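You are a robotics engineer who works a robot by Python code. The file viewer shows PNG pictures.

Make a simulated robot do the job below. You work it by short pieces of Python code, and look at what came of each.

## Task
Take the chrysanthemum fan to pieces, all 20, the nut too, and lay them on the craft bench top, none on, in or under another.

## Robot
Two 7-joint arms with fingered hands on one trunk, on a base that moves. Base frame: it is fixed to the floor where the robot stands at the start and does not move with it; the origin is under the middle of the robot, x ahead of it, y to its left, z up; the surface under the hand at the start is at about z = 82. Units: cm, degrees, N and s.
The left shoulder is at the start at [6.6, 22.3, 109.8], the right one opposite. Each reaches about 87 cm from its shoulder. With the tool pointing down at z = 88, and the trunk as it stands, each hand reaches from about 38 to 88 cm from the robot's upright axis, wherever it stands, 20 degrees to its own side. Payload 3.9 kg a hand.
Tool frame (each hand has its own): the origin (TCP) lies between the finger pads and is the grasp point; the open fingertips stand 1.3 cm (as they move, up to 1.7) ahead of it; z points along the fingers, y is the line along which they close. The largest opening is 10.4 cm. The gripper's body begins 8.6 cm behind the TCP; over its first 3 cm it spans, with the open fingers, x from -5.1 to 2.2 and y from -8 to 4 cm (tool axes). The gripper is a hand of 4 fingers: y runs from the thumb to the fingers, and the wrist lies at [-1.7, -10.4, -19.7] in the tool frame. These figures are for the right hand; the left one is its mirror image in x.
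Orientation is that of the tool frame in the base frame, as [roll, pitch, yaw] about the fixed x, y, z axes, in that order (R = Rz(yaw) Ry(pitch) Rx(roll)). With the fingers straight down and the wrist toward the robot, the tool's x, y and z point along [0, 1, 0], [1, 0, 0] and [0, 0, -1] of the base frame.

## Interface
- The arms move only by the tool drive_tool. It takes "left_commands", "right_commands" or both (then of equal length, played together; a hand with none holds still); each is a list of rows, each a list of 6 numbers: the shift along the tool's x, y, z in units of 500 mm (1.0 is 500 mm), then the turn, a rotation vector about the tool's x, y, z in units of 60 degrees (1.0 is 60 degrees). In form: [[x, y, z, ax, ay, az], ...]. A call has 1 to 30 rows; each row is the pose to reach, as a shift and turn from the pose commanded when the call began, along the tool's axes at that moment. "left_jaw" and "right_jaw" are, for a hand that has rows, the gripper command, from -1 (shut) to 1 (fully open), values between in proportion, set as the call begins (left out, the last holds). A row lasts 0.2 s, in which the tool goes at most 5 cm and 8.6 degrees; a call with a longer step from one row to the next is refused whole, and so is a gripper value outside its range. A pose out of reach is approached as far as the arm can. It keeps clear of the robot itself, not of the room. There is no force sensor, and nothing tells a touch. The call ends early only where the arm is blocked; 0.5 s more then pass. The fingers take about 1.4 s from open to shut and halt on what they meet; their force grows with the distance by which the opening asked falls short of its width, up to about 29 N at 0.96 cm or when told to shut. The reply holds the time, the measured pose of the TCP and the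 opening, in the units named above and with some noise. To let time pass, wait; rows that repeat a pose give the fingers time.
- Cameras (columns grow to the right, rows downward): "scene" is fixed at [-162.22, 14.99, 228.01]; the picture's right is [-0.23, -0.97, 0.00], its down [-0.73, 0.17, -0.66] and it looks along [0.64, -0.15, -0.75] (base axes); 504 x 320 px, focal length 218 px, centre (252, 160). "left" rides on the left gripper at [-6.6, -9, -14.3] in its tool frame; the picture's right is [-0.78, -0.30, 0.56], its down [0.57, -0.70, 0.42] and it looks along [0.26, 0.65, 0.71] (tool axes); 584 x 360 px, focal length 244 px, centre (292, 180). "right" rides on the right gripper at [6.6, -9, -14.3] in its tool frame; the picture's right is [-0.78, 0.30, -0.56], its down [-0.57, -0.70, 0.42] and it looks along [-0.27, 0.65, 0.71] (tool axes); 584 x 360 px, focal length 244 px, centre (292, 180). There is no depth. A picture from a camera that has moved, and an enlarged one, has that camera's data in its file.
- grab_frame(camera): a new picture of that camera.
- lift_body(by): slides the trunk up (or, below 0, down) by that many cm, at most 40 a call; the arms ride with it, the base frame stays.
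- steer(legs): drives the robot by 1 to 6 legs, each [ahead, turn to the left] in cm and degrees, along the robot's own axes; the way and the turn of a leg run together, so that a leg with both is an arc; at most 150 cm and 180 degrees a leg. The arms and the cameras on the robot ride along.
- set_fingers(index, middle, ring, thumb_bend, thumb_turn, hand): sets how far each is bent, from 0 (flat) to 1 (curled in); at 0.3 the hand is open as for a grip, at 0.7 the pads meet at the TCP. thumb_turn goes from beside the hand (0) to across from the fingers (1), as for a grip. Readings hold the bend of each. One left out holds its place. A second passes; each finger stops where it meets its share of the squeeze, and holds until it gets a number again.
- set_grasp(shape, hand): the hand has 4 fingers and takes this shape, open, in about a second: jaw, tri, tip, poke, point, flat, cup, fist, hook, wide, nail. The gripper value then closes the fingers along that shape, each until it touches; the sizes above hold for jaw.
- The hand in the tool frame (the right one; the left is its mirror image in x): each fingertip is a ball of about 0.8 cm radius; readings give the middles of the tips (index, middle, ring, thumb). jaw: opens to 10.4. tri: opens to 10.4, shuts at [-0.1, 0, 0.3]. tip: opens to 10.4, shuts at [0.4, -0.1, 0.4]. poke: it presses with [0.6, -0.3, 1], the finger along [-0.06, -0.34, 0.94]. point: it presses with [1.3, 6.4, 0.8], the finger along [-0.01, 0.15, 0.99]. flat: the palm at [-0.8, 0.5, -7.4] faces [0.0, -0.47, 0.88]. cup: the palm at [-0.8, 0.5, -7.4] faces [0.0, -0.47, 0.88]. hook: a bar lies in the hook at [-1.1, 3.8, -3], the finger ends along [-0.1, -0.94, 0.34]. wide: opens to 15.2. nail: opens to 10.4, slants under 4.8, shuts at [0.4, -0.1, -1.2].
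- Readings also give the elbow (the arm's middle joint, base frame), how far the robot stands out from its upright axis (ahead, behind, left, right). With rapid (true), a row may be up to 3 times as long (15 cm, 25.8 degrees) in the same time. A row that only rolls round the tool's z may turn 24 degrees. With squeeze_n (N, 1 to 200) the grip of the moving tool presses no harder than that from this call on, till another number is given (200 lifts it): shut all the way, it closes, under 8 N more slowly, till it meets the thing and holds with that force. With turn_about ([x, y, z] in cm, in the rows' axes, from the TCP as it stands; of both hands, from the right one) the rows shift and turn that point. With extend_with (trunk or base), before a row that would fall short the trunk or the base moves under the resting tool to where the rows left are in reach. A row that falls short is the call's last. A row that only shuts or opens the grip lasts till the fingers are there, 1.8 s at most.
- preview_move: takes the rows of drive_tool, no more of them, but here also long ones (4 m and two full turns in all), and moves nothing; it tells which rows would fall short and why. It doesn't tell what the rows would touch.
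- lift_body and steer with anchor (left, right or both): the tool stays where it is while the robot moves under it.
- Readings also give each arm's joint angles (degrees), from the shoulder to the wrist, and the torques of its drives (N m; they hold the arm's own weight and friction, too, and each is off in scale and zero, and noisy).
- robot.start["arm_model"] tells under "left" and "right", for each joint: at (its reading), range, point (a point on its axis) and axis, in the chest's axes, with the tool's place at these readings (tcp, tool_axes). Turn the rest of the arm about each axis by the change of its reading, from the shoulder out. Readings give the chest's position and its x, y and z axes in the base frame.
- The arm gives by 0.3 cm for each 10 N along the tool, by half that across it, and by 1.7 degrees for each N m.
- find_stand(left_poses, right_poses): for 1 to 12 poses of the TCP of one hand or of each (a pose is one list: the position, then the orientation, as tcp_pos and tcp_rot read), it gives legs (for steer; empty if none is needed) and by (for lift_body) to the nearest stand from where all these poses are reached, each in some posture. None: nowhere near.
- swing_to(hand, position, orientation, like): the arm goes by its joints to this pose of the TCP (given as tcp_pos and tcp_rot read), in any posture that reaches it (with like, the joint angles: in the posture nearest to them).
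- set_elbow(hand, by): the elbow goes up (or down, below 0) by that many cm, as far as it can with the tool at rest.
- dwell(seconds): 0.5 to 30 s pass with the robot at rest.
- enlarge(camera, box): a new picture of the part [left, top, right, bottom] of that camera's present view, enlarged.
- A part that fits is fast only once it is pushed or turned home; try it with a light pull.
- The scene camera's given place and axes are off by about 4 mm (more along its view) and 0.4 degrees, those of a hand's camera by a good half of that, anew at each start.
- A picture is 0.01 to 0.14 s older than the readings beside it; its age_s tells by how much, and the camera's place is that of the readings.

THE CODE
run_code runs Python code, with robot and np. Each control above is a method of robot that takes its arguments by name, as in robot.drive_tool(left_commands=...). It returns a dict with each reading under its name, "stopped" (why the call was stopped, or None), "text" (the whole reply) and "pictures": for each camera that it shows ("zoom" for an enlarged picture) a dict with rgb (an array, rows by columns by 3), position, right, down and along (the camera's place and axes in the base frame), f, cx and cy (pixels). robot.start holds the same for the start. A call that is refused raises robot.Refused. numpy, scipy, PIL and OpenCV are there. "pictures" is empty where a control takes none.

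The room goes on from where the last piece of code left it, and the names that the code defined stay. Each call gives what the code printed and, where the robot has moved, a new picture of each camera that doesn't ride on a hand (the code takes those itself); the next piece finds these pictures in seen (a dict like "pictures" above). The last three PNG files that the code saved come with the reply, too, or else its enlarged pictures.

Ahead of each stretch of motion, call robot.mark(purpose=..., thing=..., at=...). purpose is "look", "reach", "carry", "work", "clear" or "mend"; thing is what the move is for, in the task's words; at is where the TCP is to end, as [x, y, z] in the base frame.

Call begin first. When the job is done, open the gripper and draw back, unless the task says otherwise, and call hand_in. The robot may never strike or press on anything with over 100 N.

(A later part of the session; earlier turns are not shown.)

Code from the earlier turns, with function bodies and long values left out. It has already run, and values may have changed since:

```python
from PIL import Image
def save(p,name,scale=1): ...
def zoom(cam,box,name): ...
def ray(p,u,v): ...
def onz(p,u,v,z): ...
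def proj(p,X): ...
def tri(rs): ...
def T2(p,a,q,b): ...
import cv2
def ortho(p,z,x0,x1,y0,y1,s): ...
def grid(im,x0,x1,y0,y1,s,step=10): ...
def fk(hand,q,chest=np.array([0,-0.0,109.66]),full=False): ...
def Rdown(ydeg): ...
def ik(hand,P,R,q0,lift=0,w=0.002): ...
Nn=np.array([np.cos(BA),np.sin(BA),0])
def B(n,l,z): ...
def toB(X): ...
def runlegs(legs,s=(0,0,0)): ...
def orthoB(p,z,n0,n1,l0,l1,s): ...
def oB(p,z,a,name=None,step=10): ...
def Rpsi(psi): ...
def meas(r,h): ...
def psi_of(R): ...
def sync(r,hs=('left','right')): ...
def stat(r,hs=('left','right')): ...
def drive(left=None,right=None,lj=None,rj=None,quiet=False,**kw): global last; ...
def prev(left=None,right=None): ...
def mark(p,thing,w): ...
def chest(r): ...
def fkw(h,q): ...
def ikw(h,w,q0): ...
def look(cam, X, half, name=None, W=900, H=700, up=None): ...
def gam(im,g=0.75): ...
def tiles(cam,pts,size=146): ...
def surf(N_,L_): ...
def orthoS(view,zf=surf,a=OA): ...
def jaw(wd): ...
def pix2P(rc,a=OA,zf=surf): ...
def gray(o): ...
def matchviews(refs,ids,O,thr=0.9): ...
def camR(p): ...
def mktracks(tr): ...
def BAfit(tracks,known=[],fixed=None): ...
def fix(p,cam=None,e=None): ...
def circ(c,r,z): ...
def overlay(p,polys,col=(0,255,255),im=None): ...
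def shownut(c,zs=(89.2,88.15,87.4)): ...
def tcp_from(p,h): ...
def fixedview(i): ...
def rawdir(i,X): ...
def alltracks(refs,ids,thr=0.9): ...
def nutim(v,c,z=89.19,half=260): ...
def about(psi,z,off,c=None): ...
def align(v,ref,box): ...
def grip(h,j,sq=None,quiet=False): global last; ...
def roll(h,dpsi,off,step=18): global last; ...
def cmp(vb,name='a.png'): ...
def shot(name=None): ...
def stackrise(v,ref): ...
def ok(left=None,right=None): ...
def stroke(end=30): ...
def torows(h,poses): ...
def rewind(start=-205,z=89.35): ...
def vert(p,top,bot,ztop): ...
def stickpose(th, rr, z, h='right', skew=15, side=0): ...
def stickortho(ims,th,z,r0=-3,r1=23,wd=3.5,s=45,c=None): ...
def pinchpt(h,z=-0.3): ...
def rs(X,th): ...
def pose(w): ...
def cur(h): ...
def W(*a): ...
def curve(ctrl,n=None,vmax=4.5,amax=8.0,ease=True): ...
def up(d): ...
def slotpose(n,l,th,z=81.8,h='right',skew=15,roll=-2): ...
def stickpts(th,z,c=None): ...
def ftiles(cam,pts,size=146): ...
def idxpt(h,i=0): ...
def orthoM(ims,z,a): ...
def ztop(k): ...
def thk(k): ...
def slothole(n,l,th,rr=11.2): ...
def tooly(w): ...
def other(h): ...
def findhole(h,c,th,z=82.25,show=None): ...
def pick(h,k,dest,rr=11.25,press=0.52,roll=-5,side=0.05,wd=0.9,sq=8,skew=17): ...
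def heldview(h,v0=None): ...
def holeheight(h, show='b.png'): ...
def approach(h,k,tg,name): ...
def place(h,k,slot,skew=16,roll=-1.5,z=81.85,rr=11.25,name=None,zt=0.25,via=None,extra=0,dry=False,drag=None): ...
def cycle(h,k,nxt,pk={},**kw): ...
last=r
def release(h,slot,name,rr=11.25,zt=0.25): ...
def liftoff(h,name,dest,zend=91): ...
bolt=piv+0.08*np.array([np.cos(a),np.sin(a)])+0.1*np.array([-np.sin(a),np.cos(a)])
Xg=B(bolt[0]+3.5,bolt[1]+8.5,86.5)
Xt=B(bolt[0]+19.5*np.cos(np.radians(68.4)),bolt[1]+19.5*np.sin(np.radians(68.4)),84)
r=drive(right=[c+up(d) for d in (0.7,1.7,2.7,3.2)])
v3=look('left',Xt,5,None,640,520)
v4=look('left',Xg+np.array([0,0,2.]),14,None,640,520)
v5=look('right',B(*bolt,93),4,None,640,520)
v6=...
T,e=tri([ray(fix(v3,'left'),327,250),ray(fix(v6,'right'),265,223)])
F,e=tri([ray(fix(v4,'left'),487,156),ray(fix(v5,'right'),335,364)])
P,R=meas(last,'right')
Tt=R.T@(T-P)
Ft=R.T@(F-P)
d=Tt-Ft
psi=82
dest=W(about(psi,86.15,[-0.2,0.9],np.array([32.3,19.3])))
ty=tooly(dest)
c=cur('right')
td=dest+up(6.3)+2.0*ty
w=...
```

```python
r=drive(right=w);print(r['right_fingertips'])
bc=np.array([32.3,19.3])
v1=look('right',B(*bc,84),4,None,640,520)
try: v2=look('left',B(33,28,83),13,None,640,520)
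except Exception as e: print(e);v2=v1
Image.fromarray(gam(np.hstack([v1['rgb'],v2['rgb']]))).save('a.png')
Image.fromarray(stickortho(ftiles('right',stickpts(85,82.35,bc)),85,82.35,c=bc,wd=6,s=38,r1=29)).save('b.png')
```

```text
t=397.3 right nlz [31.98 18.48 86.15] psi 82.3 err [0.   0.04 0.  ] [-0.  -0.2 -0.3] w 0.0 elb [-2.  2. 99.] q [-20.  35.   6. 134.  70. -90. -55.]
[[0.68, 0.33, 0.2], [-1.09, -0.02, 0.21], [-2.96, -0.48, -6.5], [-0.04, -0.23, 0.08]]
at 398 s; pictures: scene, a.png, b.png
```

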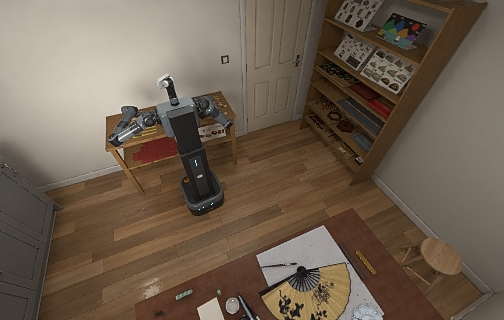

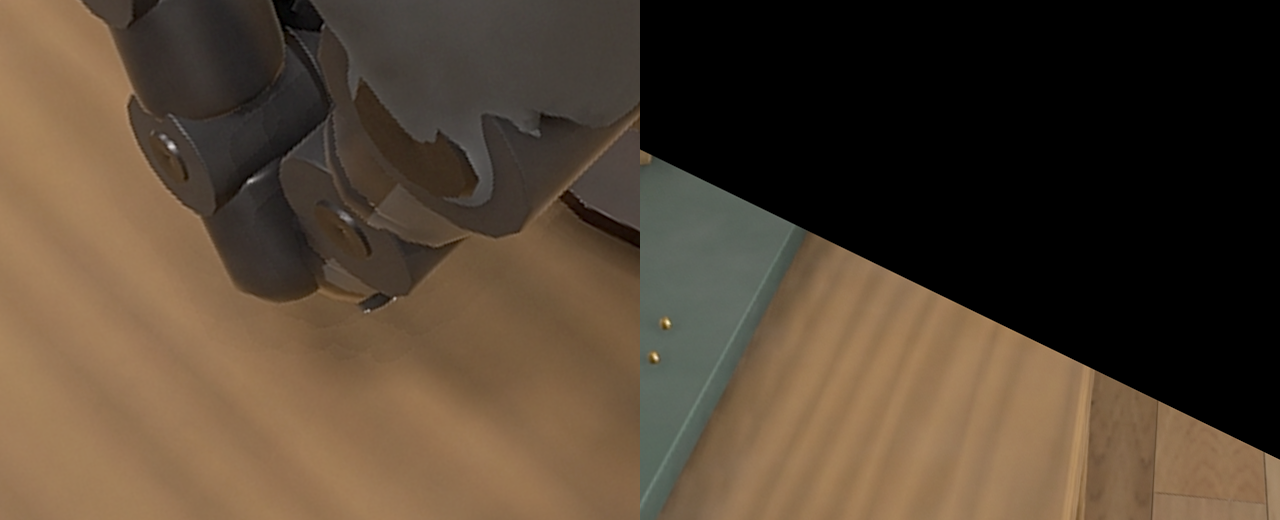

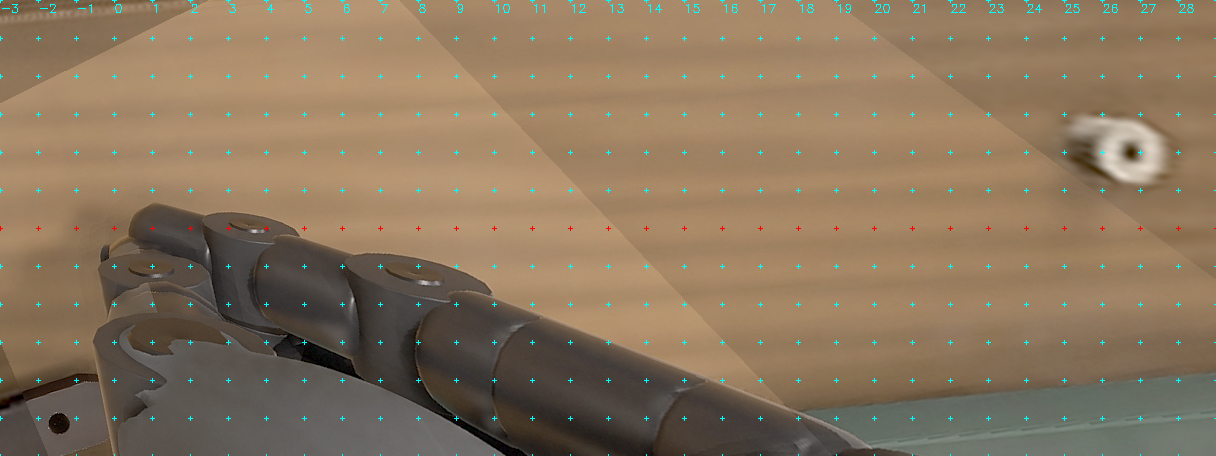

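```python
pl=robot.grab_frame(camera='left')['pictures']['left'];pr=robot.grab_frame(camera='right')['pictures']['right']
Image.fromarray(gam(np.asarray(pl['rgb']))).resize((1168,720),Image.LANCZOS).save('a.png')
Image.fromarray(gam(np.asarray(pr['rgb']))).resize((1168,720),Image.LANCZOS).save('b.png')
```

```text
at 398 s; pictures: a.png, b.png
```

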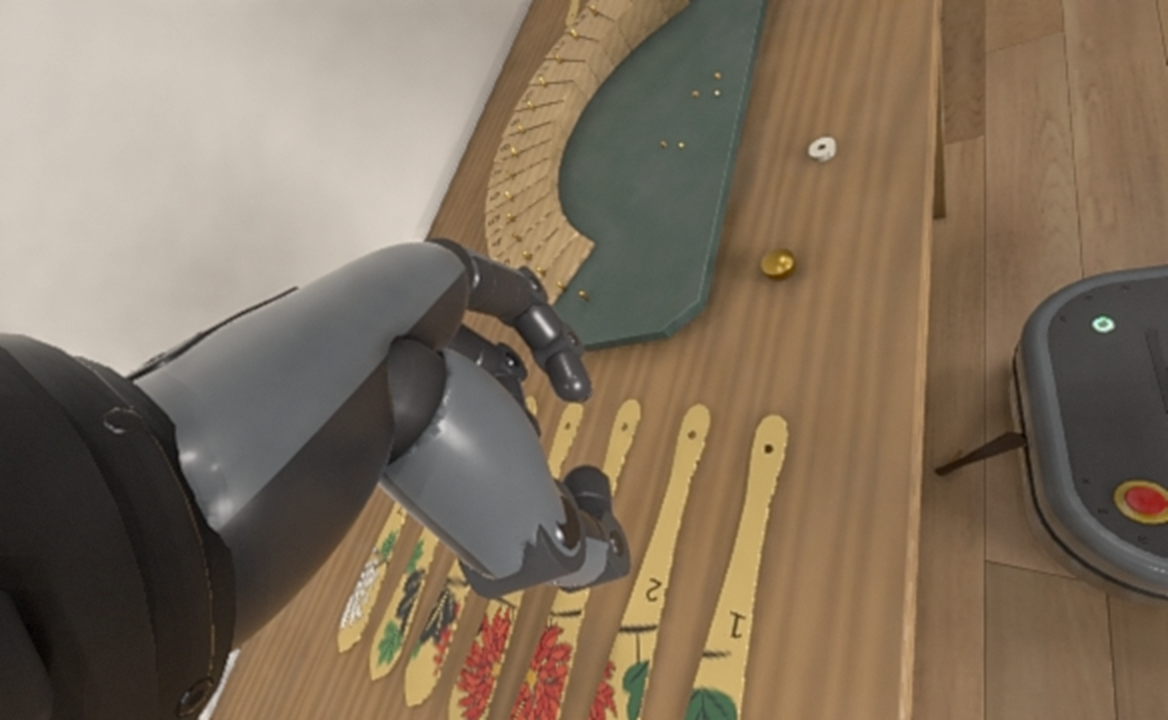

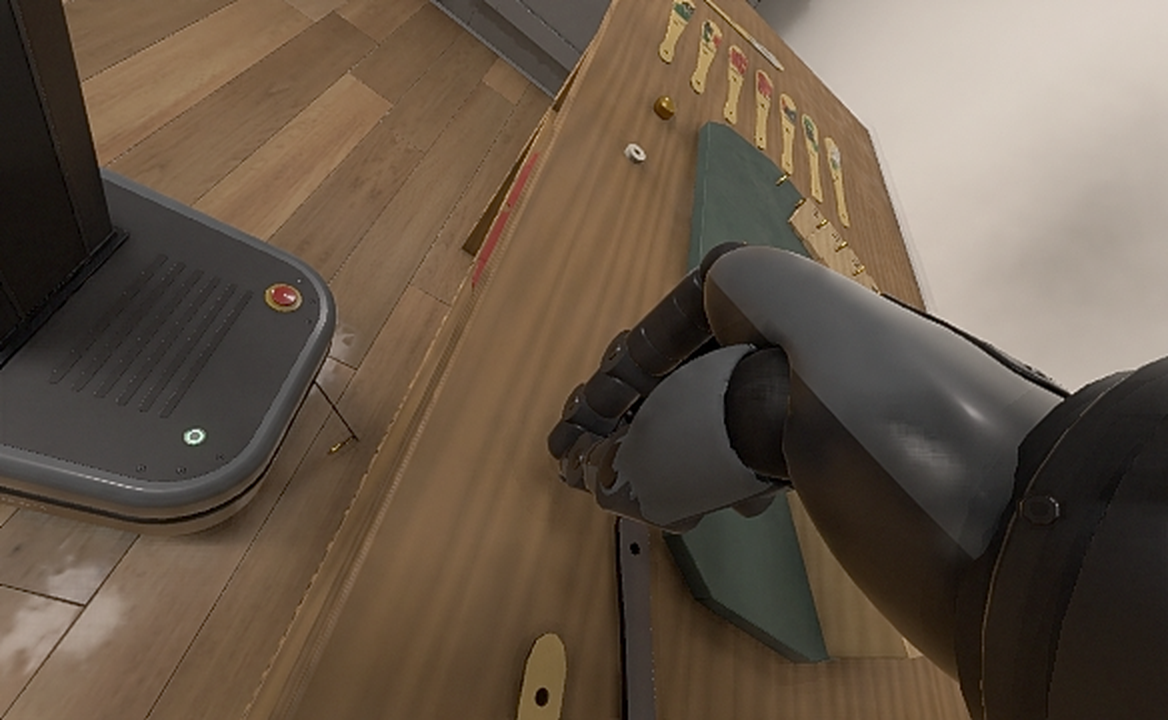

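```python
o,d=ray(fix(pl,'left'),940/2,471/2);o2,d2=ray(fix(pr,'right'),357/2,440/2)
Xf,e=tri([(o,d),(o2,d2)]);print('tail',toB(Xf).round(1),Xf.round(1),e)
Xc=B(toB(Xf)[0]-6,toB(Xf)[1],1)
fl=look('left',Xc,16,None,640,640,up=Nn);fr=look('right',Xc,16,None,640,640,up=Nn)
Image.fromarray(gam(np.hstack([fl['rgb'],fr['rgb']]))).save('a.png')
look('scene',B(25,42,30),70,'b.png',1000,900);
print(last['text'])
```

```text
tail [28.4 47.2  1.1] [19.4 51.5  1.1] [np.float64(0.36371651880462186), np.float64(0.3637165188046249)]
clock: 397.3
left_tcp_pos: [22.4, 77.41, 95.02]
left_tcp_rot: [-179.8, 0.1, 50.4]
left_gripper_width: 2.73
left_shape: nail
left_bend: [0.71, 0.93, 0.95, 0.5, 1.0]
left_fingertips: [[-0.92, 2.03, -1.15], [1.12, -0.39, -4.57], [2.94, -0.63, -5.4], [-0.11, -2.19, -1.26]]
left_joint angles: [-10.1, 70.8, 3.1, 132.4, 84.2, -62.8, -21.3]
left_joint torques: [5.3, 4.13, 10.08, 2.3, -1.05, 0.74, 0.12]
left_elbow: [-19.61, 89.11, 112.18]
right_tcp_pos: [28.12, 23.95, 86.15]
right_tcp_rot: [-180.0, 0.2, -177.3]
right_gripper_width: 0.0
right_shape: tri
right_bend: [0.71, 0.72, 1.0, 0.7, 1.0]
right_fingertips: [[0.68, 0.33, 0.2], [-1.09, -0.02, 0.21], [-2.96, -0.48, -6.5], [-0.04, -0.23, 0.08]]
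right_joint angles: [-19.8, 35.4, 5.5, 134.5, 70.5, -89.7, -55.2]
right_joint torques: [4.08, 4.88, 5.07, 5.89, 0.15, 0.58, -0.15]
right_elbow: [-2.49, 1.83, 99.42]
right joints allow a turn about the tool's z of: [40.0, -180.0]
trunk travel left (down, up): [-67.4, 26.6]
robot x, y, heading: [-12.95, 39.48, 15.3]
stands out: [49.8, 23.6, 57.5, 46.5]
chest position: [-12.64, 39.32, 121.9]
chest axes: [[0.9639, 0.2661, 0.0], [-0.2661, 0.9639, 0.0], [0.0, 0.0, 1.0]]
at 398 s; pictures: a.png, b.png
```

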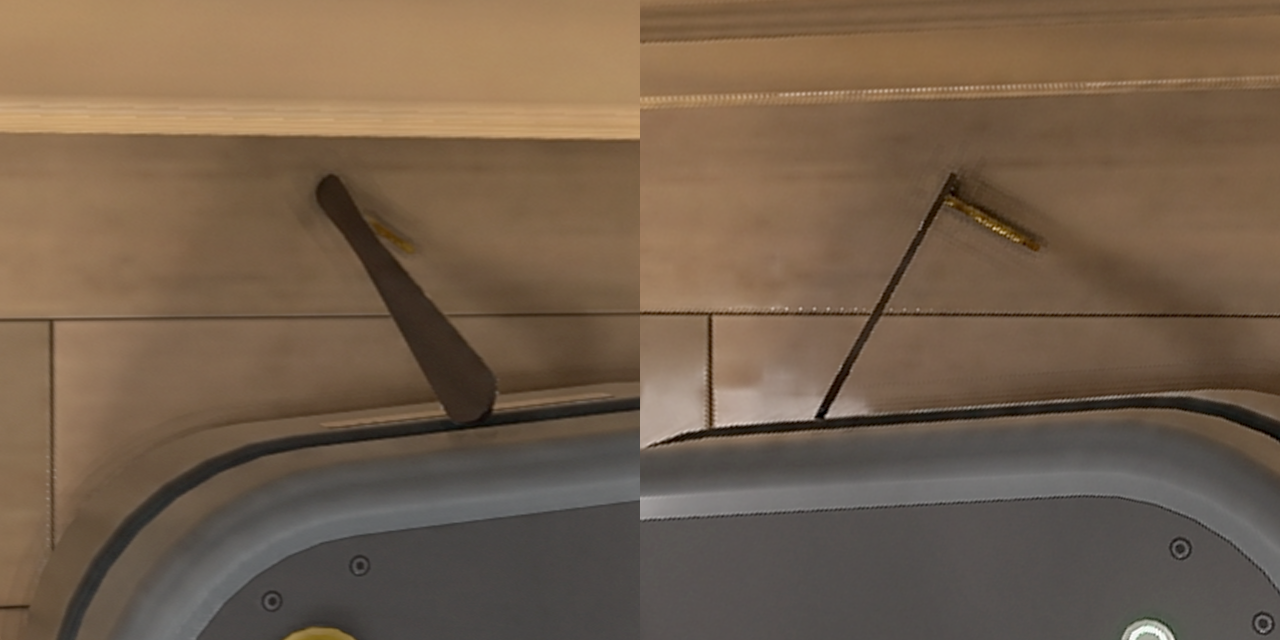

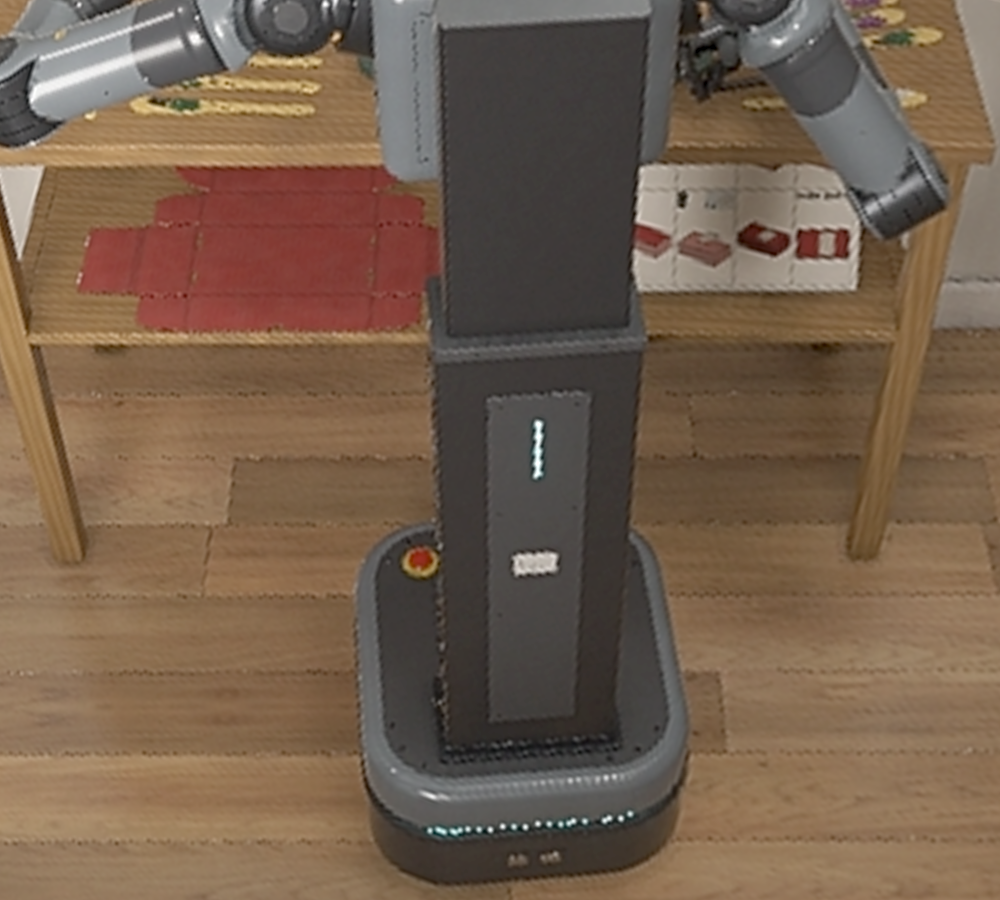

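```python
fL,fR=fix(fl,'left'),fix(fr,'right')
for nm,a_,b_ in (('tail',(329,177),(315,176)),('tip',(478,422),(180,418)),('boltend',(411,250),(401,247))):
    Xq,e=tri([ray(fL,*a_),ray(fR,*b_)]);print(nm,toB(Xq).round(1),np.round(e,2))
ps=robot.grab_frame(camera='scene')['pictures']['scene']
for nm,u,z in (('table corner',(354,208),75),('table corner2',(134,303),75),('cabinet foot',(52,190),0),('cabinet foot2',(38,318),0),('shelf foot',(352,186),0),('stool',(440,256),45)):
    print(nm,toB(onz(ps,*u,z)).round(0))
vs=look('scene',B(25,42,30),70,None,1000,900)
for nm,u in (('shelf front L',(32,341)),('shelf front R',(893,338))):
    o,d=ray(vs,*u);t=(29.5-toB(o)[0])/toB(d)[0];print(nm,toB(o+t*d).round(1))
for nm,u in (('leg L',(68,561)),('leg R',(863,557))): print(nm,toB(onz(vs,*u,0)).round(1))
print(robot.start['arm_model']['right']['range'])
```

```text
tail [28.9 47.2  0.4] [0.17 0.17]
tip [18.  45.8 20.2] [0.16 0.16]
boltend [25.3 42.8  0. ] [0.22 0.22]
table corner [-111.  -63.   75.]
table corner2 [-108.   99.   75.]
cabinet foot [ 82. 210.   0.]
cabinet foot2 [-63. 201.   0.]
shelf foot [ -63. -135.    0.]
stool [-164. -118.   45.]
shelf front L [ 29.5 104.9  47.6]
shelf front R [ 29.5 -11.2  46.9]
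leg L [ 30.2 108.1   0. ]
leg R [ 29.7 -13.7   0. ]
[[-66.0, 170.0], [-23.0, 147.0], [-147.0, 147.0], [2.0, 144.0], [-164.0, 164.0], [-115.0, 115.0], [-172.0, 172.0]]
at 398 s; pictures: 1198_zoom.png
```

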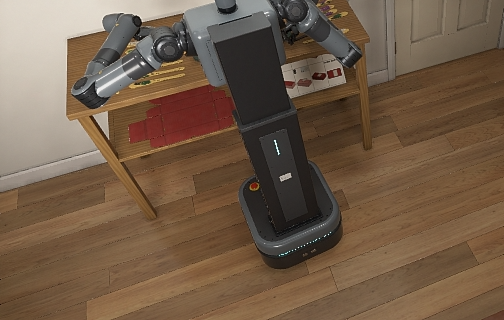

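```python
mark('mend','bottom guard (fallen to the floor)',[2,16,86])
r=robot.steer(legs=[[-30,0]]);last=r;print(r['stopped'],r['robot x, y, heading']);sync(r);stat(r)
pl=robot.grab_frame(camera='left')['pictures']['left'];pr=robot.grab_frame(camera='right')['pictures']['right']
Image.fromarray(gam(np.hstack([np.asarray(pl['rgb']),np.asarray(pr['rgb'])]))).save('b.png')
Xc=B(18,49,1)
out=[]
for cam in ('left','right'):
    try: out.append(look(cam,Xc,18,None,640,640,up=Nn))
    except Exception as e: print(cam,e)
Image.fromarray(gam(np.hstack([o['rgb'] for o in out]))).save('a.png')
```

```text
None [-41.18, 31.52, 15.6]
t=400.2 left nlz [ 5.94 69.53 95.  ] psi -49.8 err [0. 0. 0.] [0. 0. 0.] w 2.73 elb [-33.  89. 113.] q [-10.  71.   3. 132.  84. -63. -21.]
t=400.2 right nlz [ 2.06 15.9  86.18] psi 82.5 err [0. 0. 0.] [0. 0. 0.] w 0.0 elb [-32.  -1. 100.] q [-20.  35.   6. 134.  70. -90. -55.]
at 400 s; pictures: scene, b.png, a.png
```

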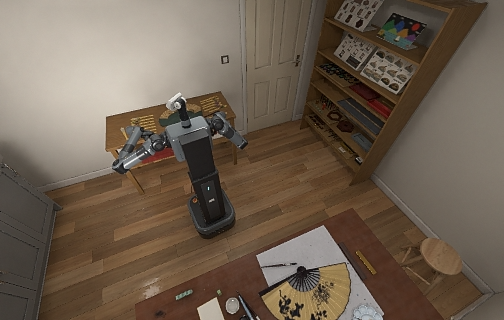

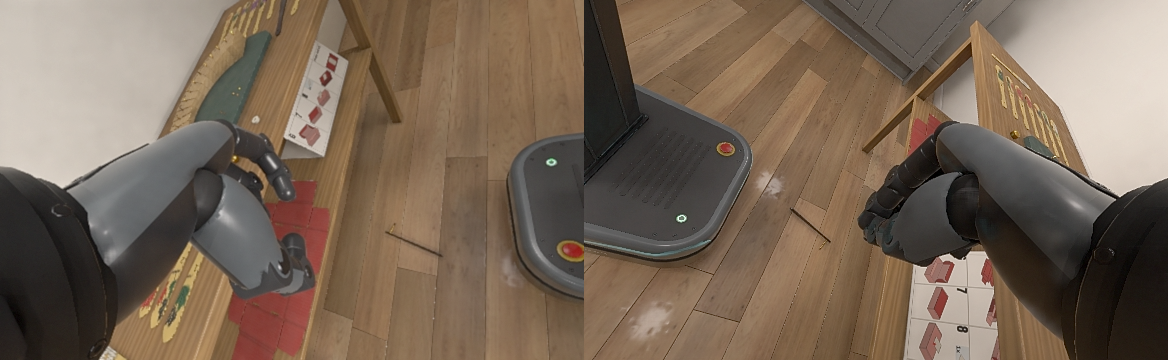

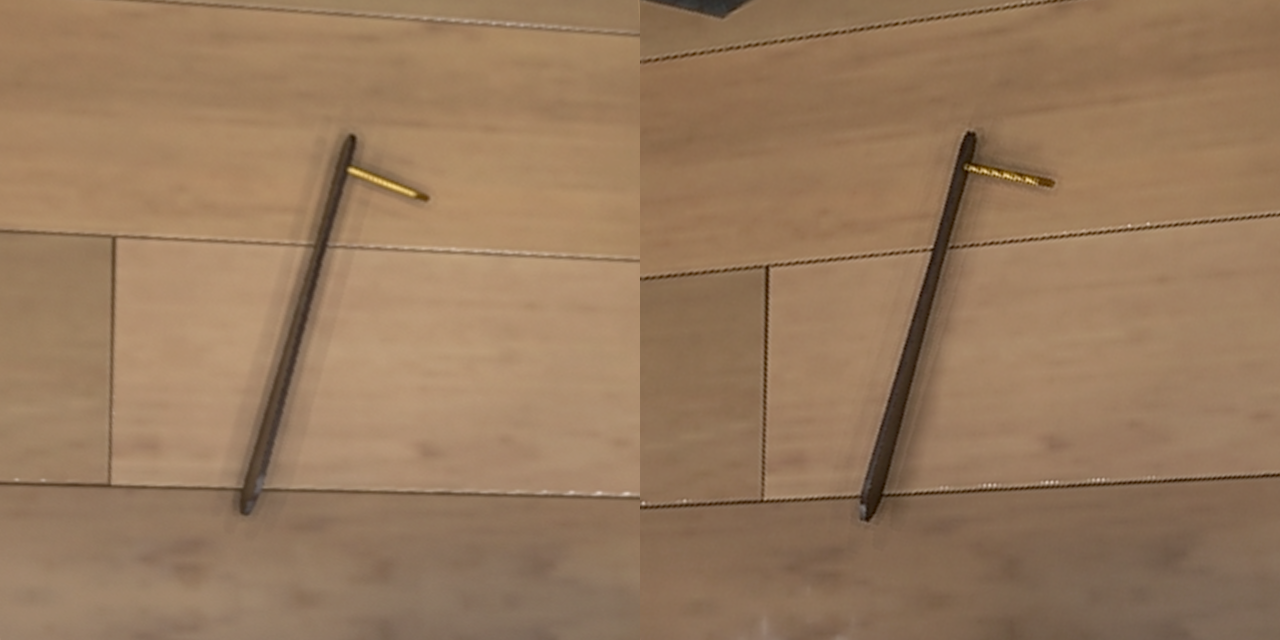

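```python
fL,fR=fix(out[0],'left'),fix(out[1],'right');G={}
for nm,a_,b_ in (('tail',(352,135),(330,132)),('tip',(246,515),(226,521)),('boltend',(428,198),(414,184))):
    Xq,e=tri([ray(fL,*a_),ray(fR,*b_)]);G[nm]=toB(Xq);print(nm,toB(Xq).round(1),np.round(e,2))
d=G['tip']-G['tail'];gdir=np.degrees(np.arctan2(d[1],d[0]));print(gdir,np.linalg.norm(d))
gp=G['tail']+d*(11.3/23.1)
mark('mend','bottom guard (fallen to the floor)',[gp[0],gp[1],1.6])
r=robot.lift_body(by=-40);print(r['stopped'])
assert not r['stopped']
r=robot.lift_body(by=-24);last=r;print(r['stopped'],r['chest position'],r['trunk travel left (down, up)']);sync(r);stat(r)
pl=robot.grab_frame(camera='left')['pictures']['left'];pr=robot.grab_frame(camera='right')['pictures']['right']
Image.fromarray(gam(np.hstack([np.asarray(pl['rgb']),np.asarray(pr['rgb'])]))).save('b.png')
out=[]
for cam in ('left','right'):
    try: out.append(look(cam,B(gp[0],gp[1],1),14,None,640,640,up=Nn))
    except Exception as e: print(cam,e)
Image.fromarray(gam(np.hstack([o['rgb'] for o in out]))).save('a.png')
```

```text
tail [28.2 47.8  1.4] [0.11 0.11]
tip [ 6.2 53.9  1.7] [0.1 0.1]
boltend [24.9 43.1  0.4] [0.06 0.06]
164.41090624987152 22.78702285221601
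None
None [-41.42, 31.3, 58.1] [-3.4, 90.6]
t=409.1 left nlz [ 6.23 69.56 30.97] psi -49.8 err [0. 0. 0.] [0. 0. 0.] w 2.73 elb [-33.  89.  48.] q [-10.  71.   3. 132.  84. -63. -21.]
t=409.1 right nlz [ 2.27 15.91 22.33] psi 82.5 err [0. 0. 0.] [0. 0. 0.] w 0.0 elb [-32.  -1.  36.] q [-20.  36.   6. 134.  70. -90. -55.]
at 409 s; pictures: scene, b.png, a.png
```

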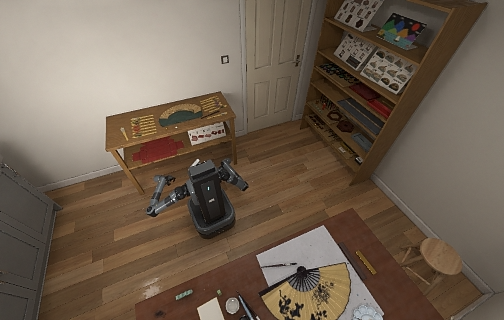

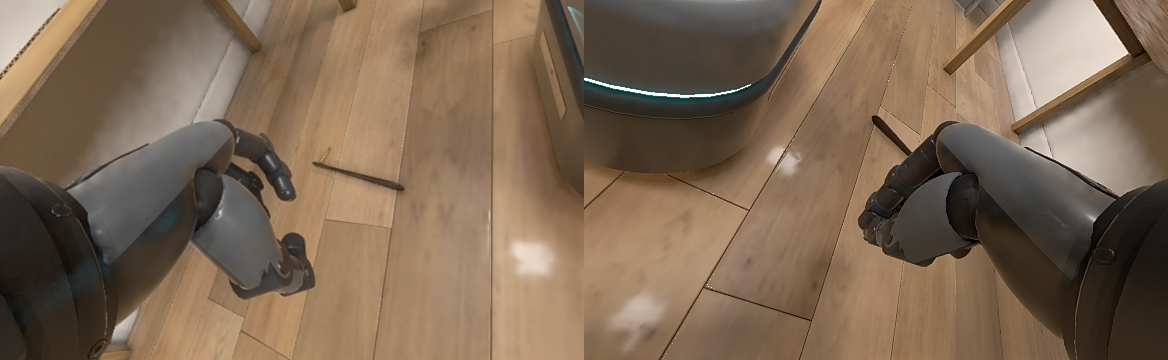

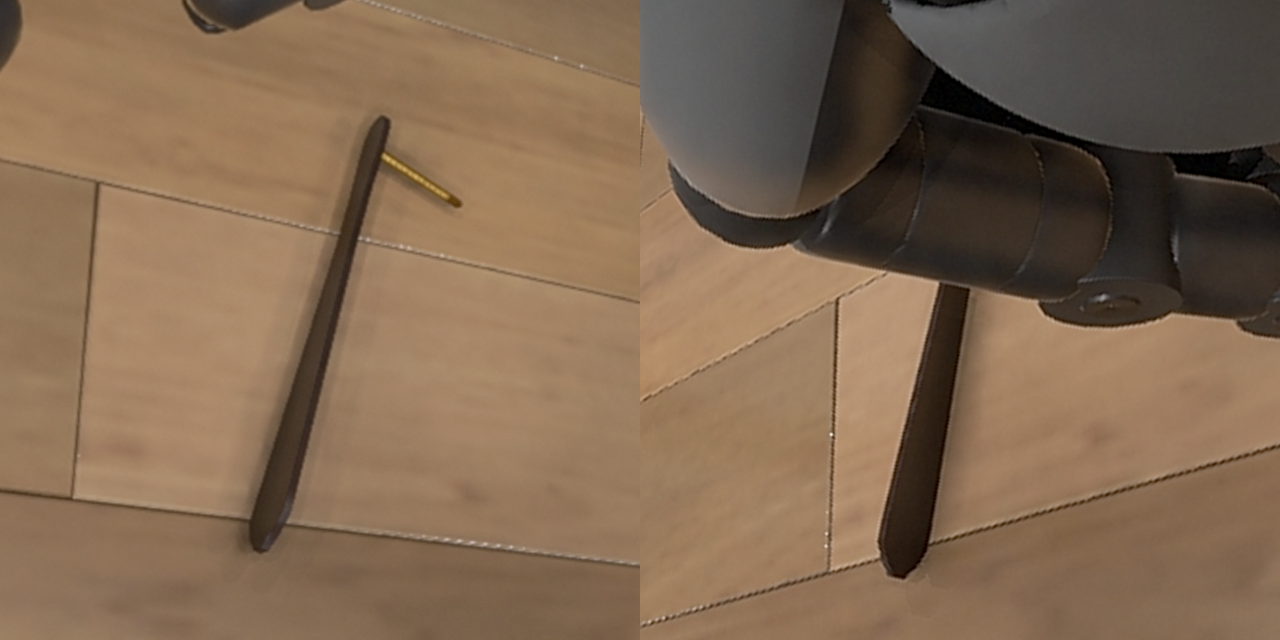

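```python
fL,fR=fix(out[0],'left'),fix(out[1],'right')
tl=toB(onz(fL,386,117,0.9));tp=toB(onz(fL,261,551,1.4));be=toB(onz(fL,461,205,0.25));tp2=toB(onz(fR,258,577,1.4))
Xq,e=tri([ray(fL,261,551),ray(fR,258,577)]);print(tl,tp,be,tp2,toB(Xq),e)
d=tp-tl;gdir=np.degrees(np.arctan2(d[1],d[0]));print(gdir,np.linalg.norm(d))
gp=tl+d*(12.0/23.1)
tg=W(about(gdir-90,1.5,[-0.15,0.0],gp[:2]));print(tg)
c=cur('right')
w=curve([c,W((c[:2]+tg[:2])/2,17,(c[3:]+tg[3:])/2),tg+up(10),tg+up(10),tg+up(2.2)],vmax=4.2)+[tg+up(0.8),tg]
print(np.round(w,1)[:,:4]);print(ok(right=w))
```

```text
[28.41 47.58  0.9 ] [ 6.31 53.98  1.4 ] [24.91 43.11  0.25] [ 6.28 53.93  1.4 ] [ 6.3  53.97  1.37] [np.float64(0.015806863767479765), np.float64(0.015806863767479078)]
163.85473348923975 23.007250670881245
[16.78 50.95  1.5  73.85  0.    0.  ]
[[ 3.  17.7 21.8 82. ]
 [ 4.5 21.4 20.7 81.1]
 [ 6.1 25.  19.5 80.2]
 [ 7.6 28.7 18.4 79.3]
 [ 9.1 32.3 17.3 78.4]
 [10.6 36.  16.1 77.5]
 [12.1 39.6 14.9 76.6]
 [13.6 43.2 13.5 75.8]
 [15.  46.7 12.  74.9]
 [16.3 49.8  9.6 74.1]
 [16.8 50.9  5.8 73.9]
 [16.8 50.9  3.7 73.9]
 [16.8 50.9  2.3 73.9]
 [16.8 50.9  1.5 73.9]]
True
at 409 s; pictures: scene
```

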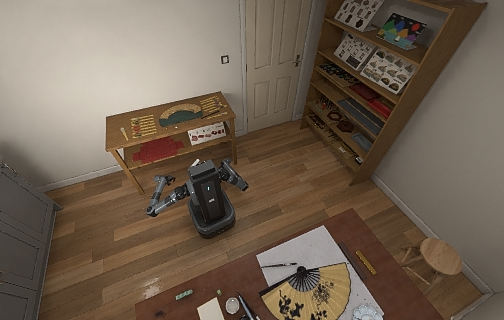

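```python
mark('mend','bottom guard (fallen to the floor)',tg)
r=drive(right=w,rj=jaw(3.2));print(r['right_fingertips'])
X=B(gp[0],gp[1],1.1)
v1=look('right',X,4,None,640,520);v2=look('left',X,5,None,640,520)
P,R=meas(r,'right');ims=[]
for v,cam in ((v1,'right'),(v2,'left')):
    im=gam(v['rgb']).copy();vf=fix(v,cam)
    for t in np.array(r['right_fingertips'])[[0,1,3]]:
        Xw=P+R@t;u=proj(vf,Xw);rad=0.8*v['f']/np.dot(Xw-v['position'],v['along'])
        cv2.circle(im,(int(u[0]),int(u[1])),int(rad),(0,255,255),1)
    for xx in (-3,-1.5,0,1.5,3):
        u=proj(vf,P+R@np.array([xx,0,0.35]));cv2.drawMarker(im,(int(u[0]),int(u[1])),(255,0,0),cv2.MARKER_CROSS,10,1)
    ims.append(im)
Image.fromarray(np.hstack(ims)).save('a.png')
```

```text
t=412.3 right nlz [16.69 50.85  1.25] psi 74.1 err [-0.09 -0.09 -0.25] [ 0.    0.3  -0.25] w 3.13 elb [-9. 19. 34.] q [ 32.   7. -54.  61.  49. -41. -29.]
[[0.92, 2.34, 0.41], [-1.08, 2.45, 0.39], [-3.02, -0.71, -5.31], [0.01, -2.49, 0.27]]
at 412 s; pictures: scene, a.png
```

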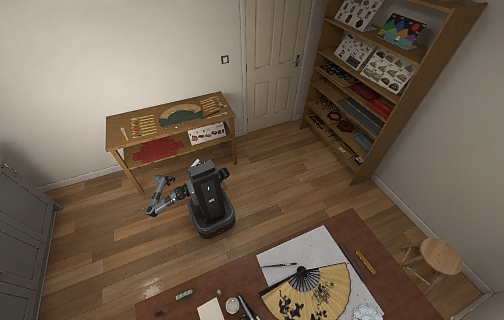

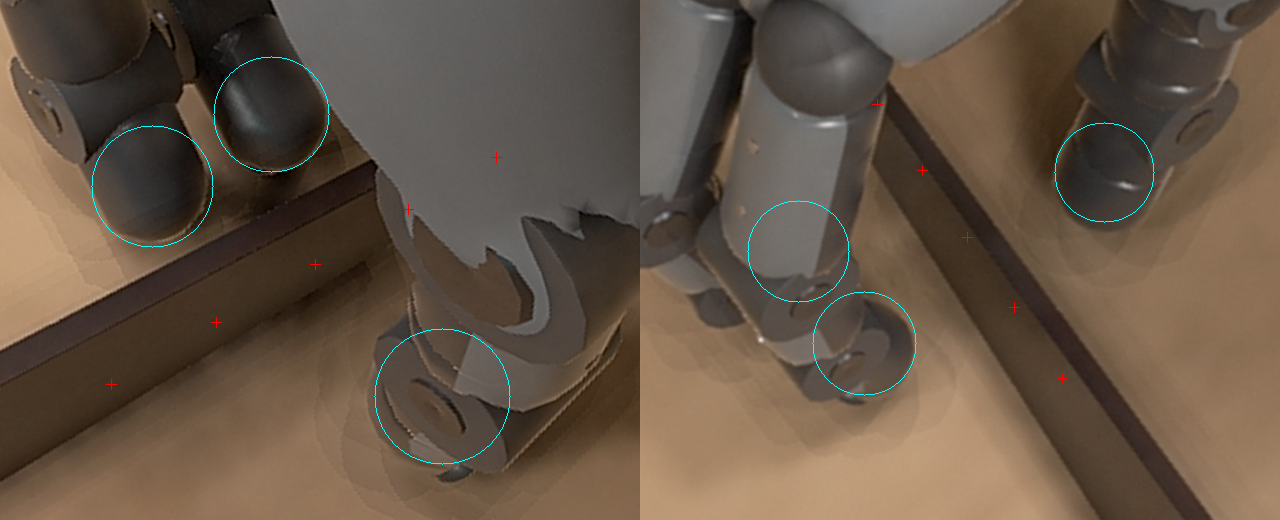

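```python
r=grip('right',-1,16)
va=look('right',X,4,None,640,460);vb=look('left',X,5,None,640,460)
assert r['right_fingertips'][0][1]-r['right_fingertips'][3][1]>1.3
c=cur('right')
r=drive(right=[c+up(d) for d in (0.5,1.5,2.5,3.0)]);print(r['right_fingertips'])
X2=X+np.array([0,0,3.])
vc=look('right',X2,4,None,640,460);vd=look('left',X2,13,None,640,460)
Image.fromarray(gam(np.vstack([np.hstack([va['rgb'],vb['rgb']]),np.hstack([vc['rgb'],vd['rgb']])]))).save('a.png')
```

```text
t=413.0 right nlz [16.53 50.78  1.39] psi 74.1 err [-0.25 -0.16 -0.11] [ 0.3   0.4  -0.25] w 1.78 elb [-9. 19. 34.] q [ 32.   7. -54.  61.  48. -41. -29.]
  tips [[0.87, 1.53, 0.39], [-1.12, 1.73, 0.4], [-3.02, -0.71, -5.31], [-0.1, -2.07, 0.33]] [0.64, 0.63, 0.95, 0.62, 1.0]
t=414.3 right nlz [16.62 50.9   4.41] psi 74.1 err [-0.16 -0.05 -0.09] [ 0.2   0.4  -0.25] w 0.02 elb [-9. 17. 34.] q [ 31.  10. -53.  69.  46. -46. -25.]
[[0.7, 0.51, 0.43], [-1.12, 0.62, 0.27], [-2.99, -0.63, -5.88], [0.02, -0.82, 0.25]]
at 414 s; pictures: scene, a.png
```

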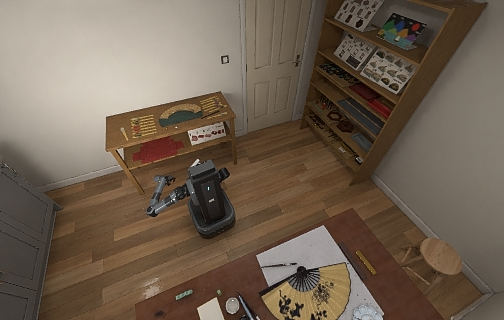

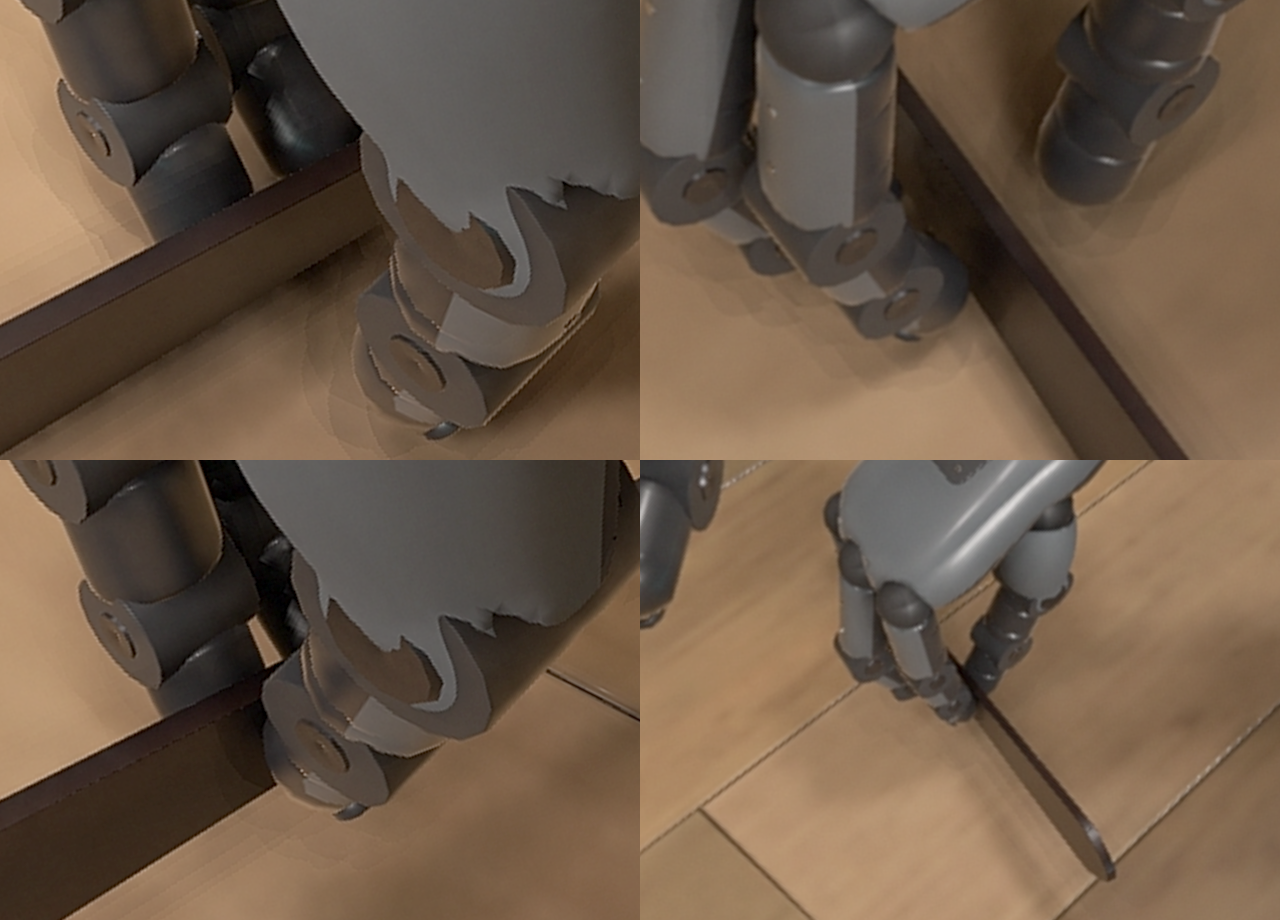

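```python
def toolplane(cam,y,x0=-13,x1=13,z0=-2.5,z1=3,s=48,h='right'):
    P,R=meas(last,h)
    xs=x1-(np.arange(int((x1-x0)*s))+.5)/s;zs=z0+(np.arange(int((z1-z0)*s))+.5)/s
    Z,Xx=np.meshgrid(zs,xs,indexing='ij');Pw=P+Xx[...,None]*R[:,0]+y*R[:,1]+Z[...,None]*R[:,2]
    ims=ftiles(cam,Pw[::20,::20].reshape(-1,3));out=np.zeros(Pw.shape,np.uint8)
    for p in ims:
        uv=proj(p,Pw).astype(np.float32)-.5;hh,ww=p['rgb'].shape[:2]
        okk=(uv[...,0]>1)&(uv[...,0]<ww-2)&(uv[...,1]>1)&(uv[...,1]<hh-2)
        im=cv2.remap(np.asarray(p['rgb']).astype(np.uint8),uv[...,0],uv[...,1],cv2.INTER_CUBIC);out[okk]=im[okk]
    out=gam(out,.6)
    for xx in range(int(x0),int(x1)+1):
        for zz in range(int(z0),int(z1)+1): cv2.drawMarker(out,(int((x1-xx)*s),int((zz-z0)*s)),(0,255,255) if zz else (255,0,0),cv2.MARKER_CROSS,5,1)
        cv2.putText(out,str(xx),(int((x1-xx)*s),12),0,.4,(0,255,255))
    return out
Image.fromarray(np.vstack([toolplane('right',-0.3),toolplane('left',0.05)])).save('a.png')
r=robot.preview_move(right_commands=[[0.]*6]);print(last['right_fingertips'])
```

```text
[[0.7, 0.51, 0.43], [-1.12, 0.62, 0.27], [-2.99, -0.63, -5.88], [0.02, -0.82, 0.25]]
at 414 s; pictures: scene, a.png
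```

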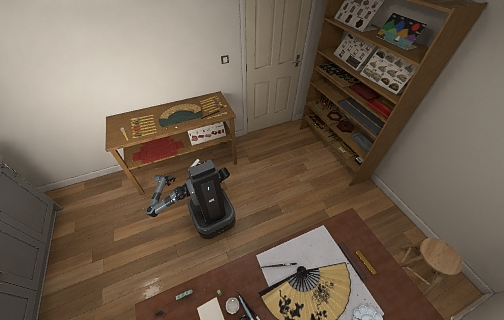

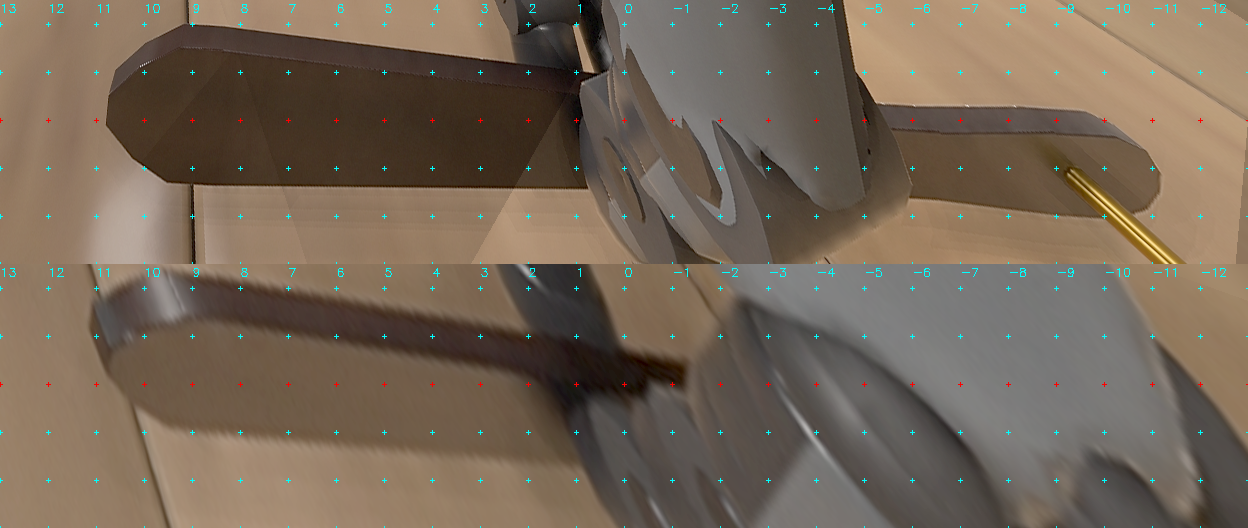

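```python
dest=W(about(0,83.6,[0.0,-0.1],np.array([35.0,32.6])))
mark('mend','bottom guard (back to the bench top)',dest)
c=cur('right');hold=W(14,33,38,4)
w=curve([c,W(13,48,12,66),hold],vmax=3.6,amax=6)
for x in w:
    Pq,Rq,_=pose(x);print(x.round(1)[:4],'tail',toB(Pq+Rq@np.array([-11.5,0,1])).round(0))
assert ok(right=w)
r=drive(right=w);print(r['right_fingertips'])
Image.fromarray(toolplane('right',-0.3)).save('a.png')
```

```text
[16.2 50.4  5.9 72.1] tail [27. 47.  5.]
[15.3 49.   8.8 67.5] tail [26. 45.  8.]
[14.8 47.5 11.8 62.2] tail [25. 42. 11.]
[14.4 46.1 14.6 56.7] tail [24. 40. 14.]
[14.1 44.6 17.3 51.1] tail [23. 37. 16.]
[14.  43.2 19.9 45.6] tail [22. 35. 19.]
[13.9 41.8 22.4 40. ] tail [21. 33. 21.]
[13.8 40.5 24.9 34.5] tail [20. 31. 24.]
[13.8 39.1 27.3 28.9] tail [19. 29. 26.]
[13.8 37.7 29.7 23.4] tail [18. 27. 29.]
[13.8 36.4 32.1 17.9] tail [17. 25. 31.]
[13.9 35.  34.5 12.3] tail [16. 24. 33.]
[14.  33.7 36.8  6.8] tail [15. 22. 36.]
[14. 33. 38.  4.] tail [15. 22. 37.]
t=417.6 right nlz [13.8  32.87 37.89] psi 3.9 err [-0.2  -0.13 -0.11] [0.2 0.3 0.1] w 0.0 elb [-13.  14.  32.] q [  20.   14.  -30.  132.   -0. -112.   39.]
[[0.7, 0.51, 0.43], [-1.12, 0.62, 0.27], [-2.98, -0.37, -6.36], [0.02, -0.82, 0.25]]
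at 418 s; pictures: scene, a.png
```

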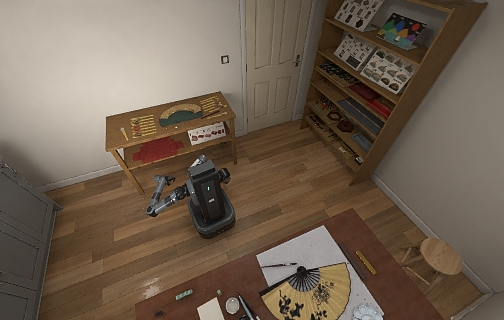

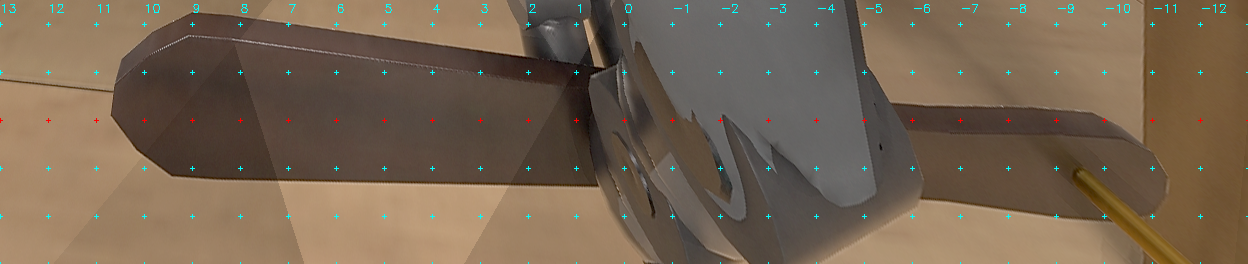

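```python
r=robot.lift_body(by=40);assert not r['stopped'],r['text']
r=robot.lift_body(by=14);last=r;print(r['stopped'],r['chest position']);sync(r);stat(r);print(r['right_fingertips'])
Image.fromarray(toolplane('right',-0.3)).save('a.png')
ims=ftiles('right',np.array([B(n,l,82) for n in(27,45) for l in(8,62)]))
Image.fromarray(gam(orthoM(ims,82.2,(23,48,5,62,20)))).save('b.png')
ims=ftiles('left',np.array([B(n,l,82) for n in(27,45) for l in(8,62)]))
Image.fromarray(gam(orthoM(ims,82.2,(23,48,5,62,20)))).save('c.png')
```

```text
None [-41.3, 31.43, 112.08]
t=425.2 left nlz [ 6.23 69.66 84.79] psi -49.8 err [0. 0. 0.] [0. 0. 0.] w 2.73 elb [-33.  89. 102.] q [-10.  71.   3. 132.  84. -63. -21.]
t=425.2 right nlz [14.01 33.04 91.82] psi 4.0 err [0. 0. 0.] [0. 0. 0.] w 0.0 elb [-13.  13.  86.] q [  20.   14.  -31.  132.    0. -112.   40.]
[[0.7, 0.51, 0.43], [-1.12, 0.62, 0.27], [-2.98, -0.37, -6.36], [0.05, -1.05, 0.23]]
at 425 s; pictures: scene, a.png, b.png, c.png
```

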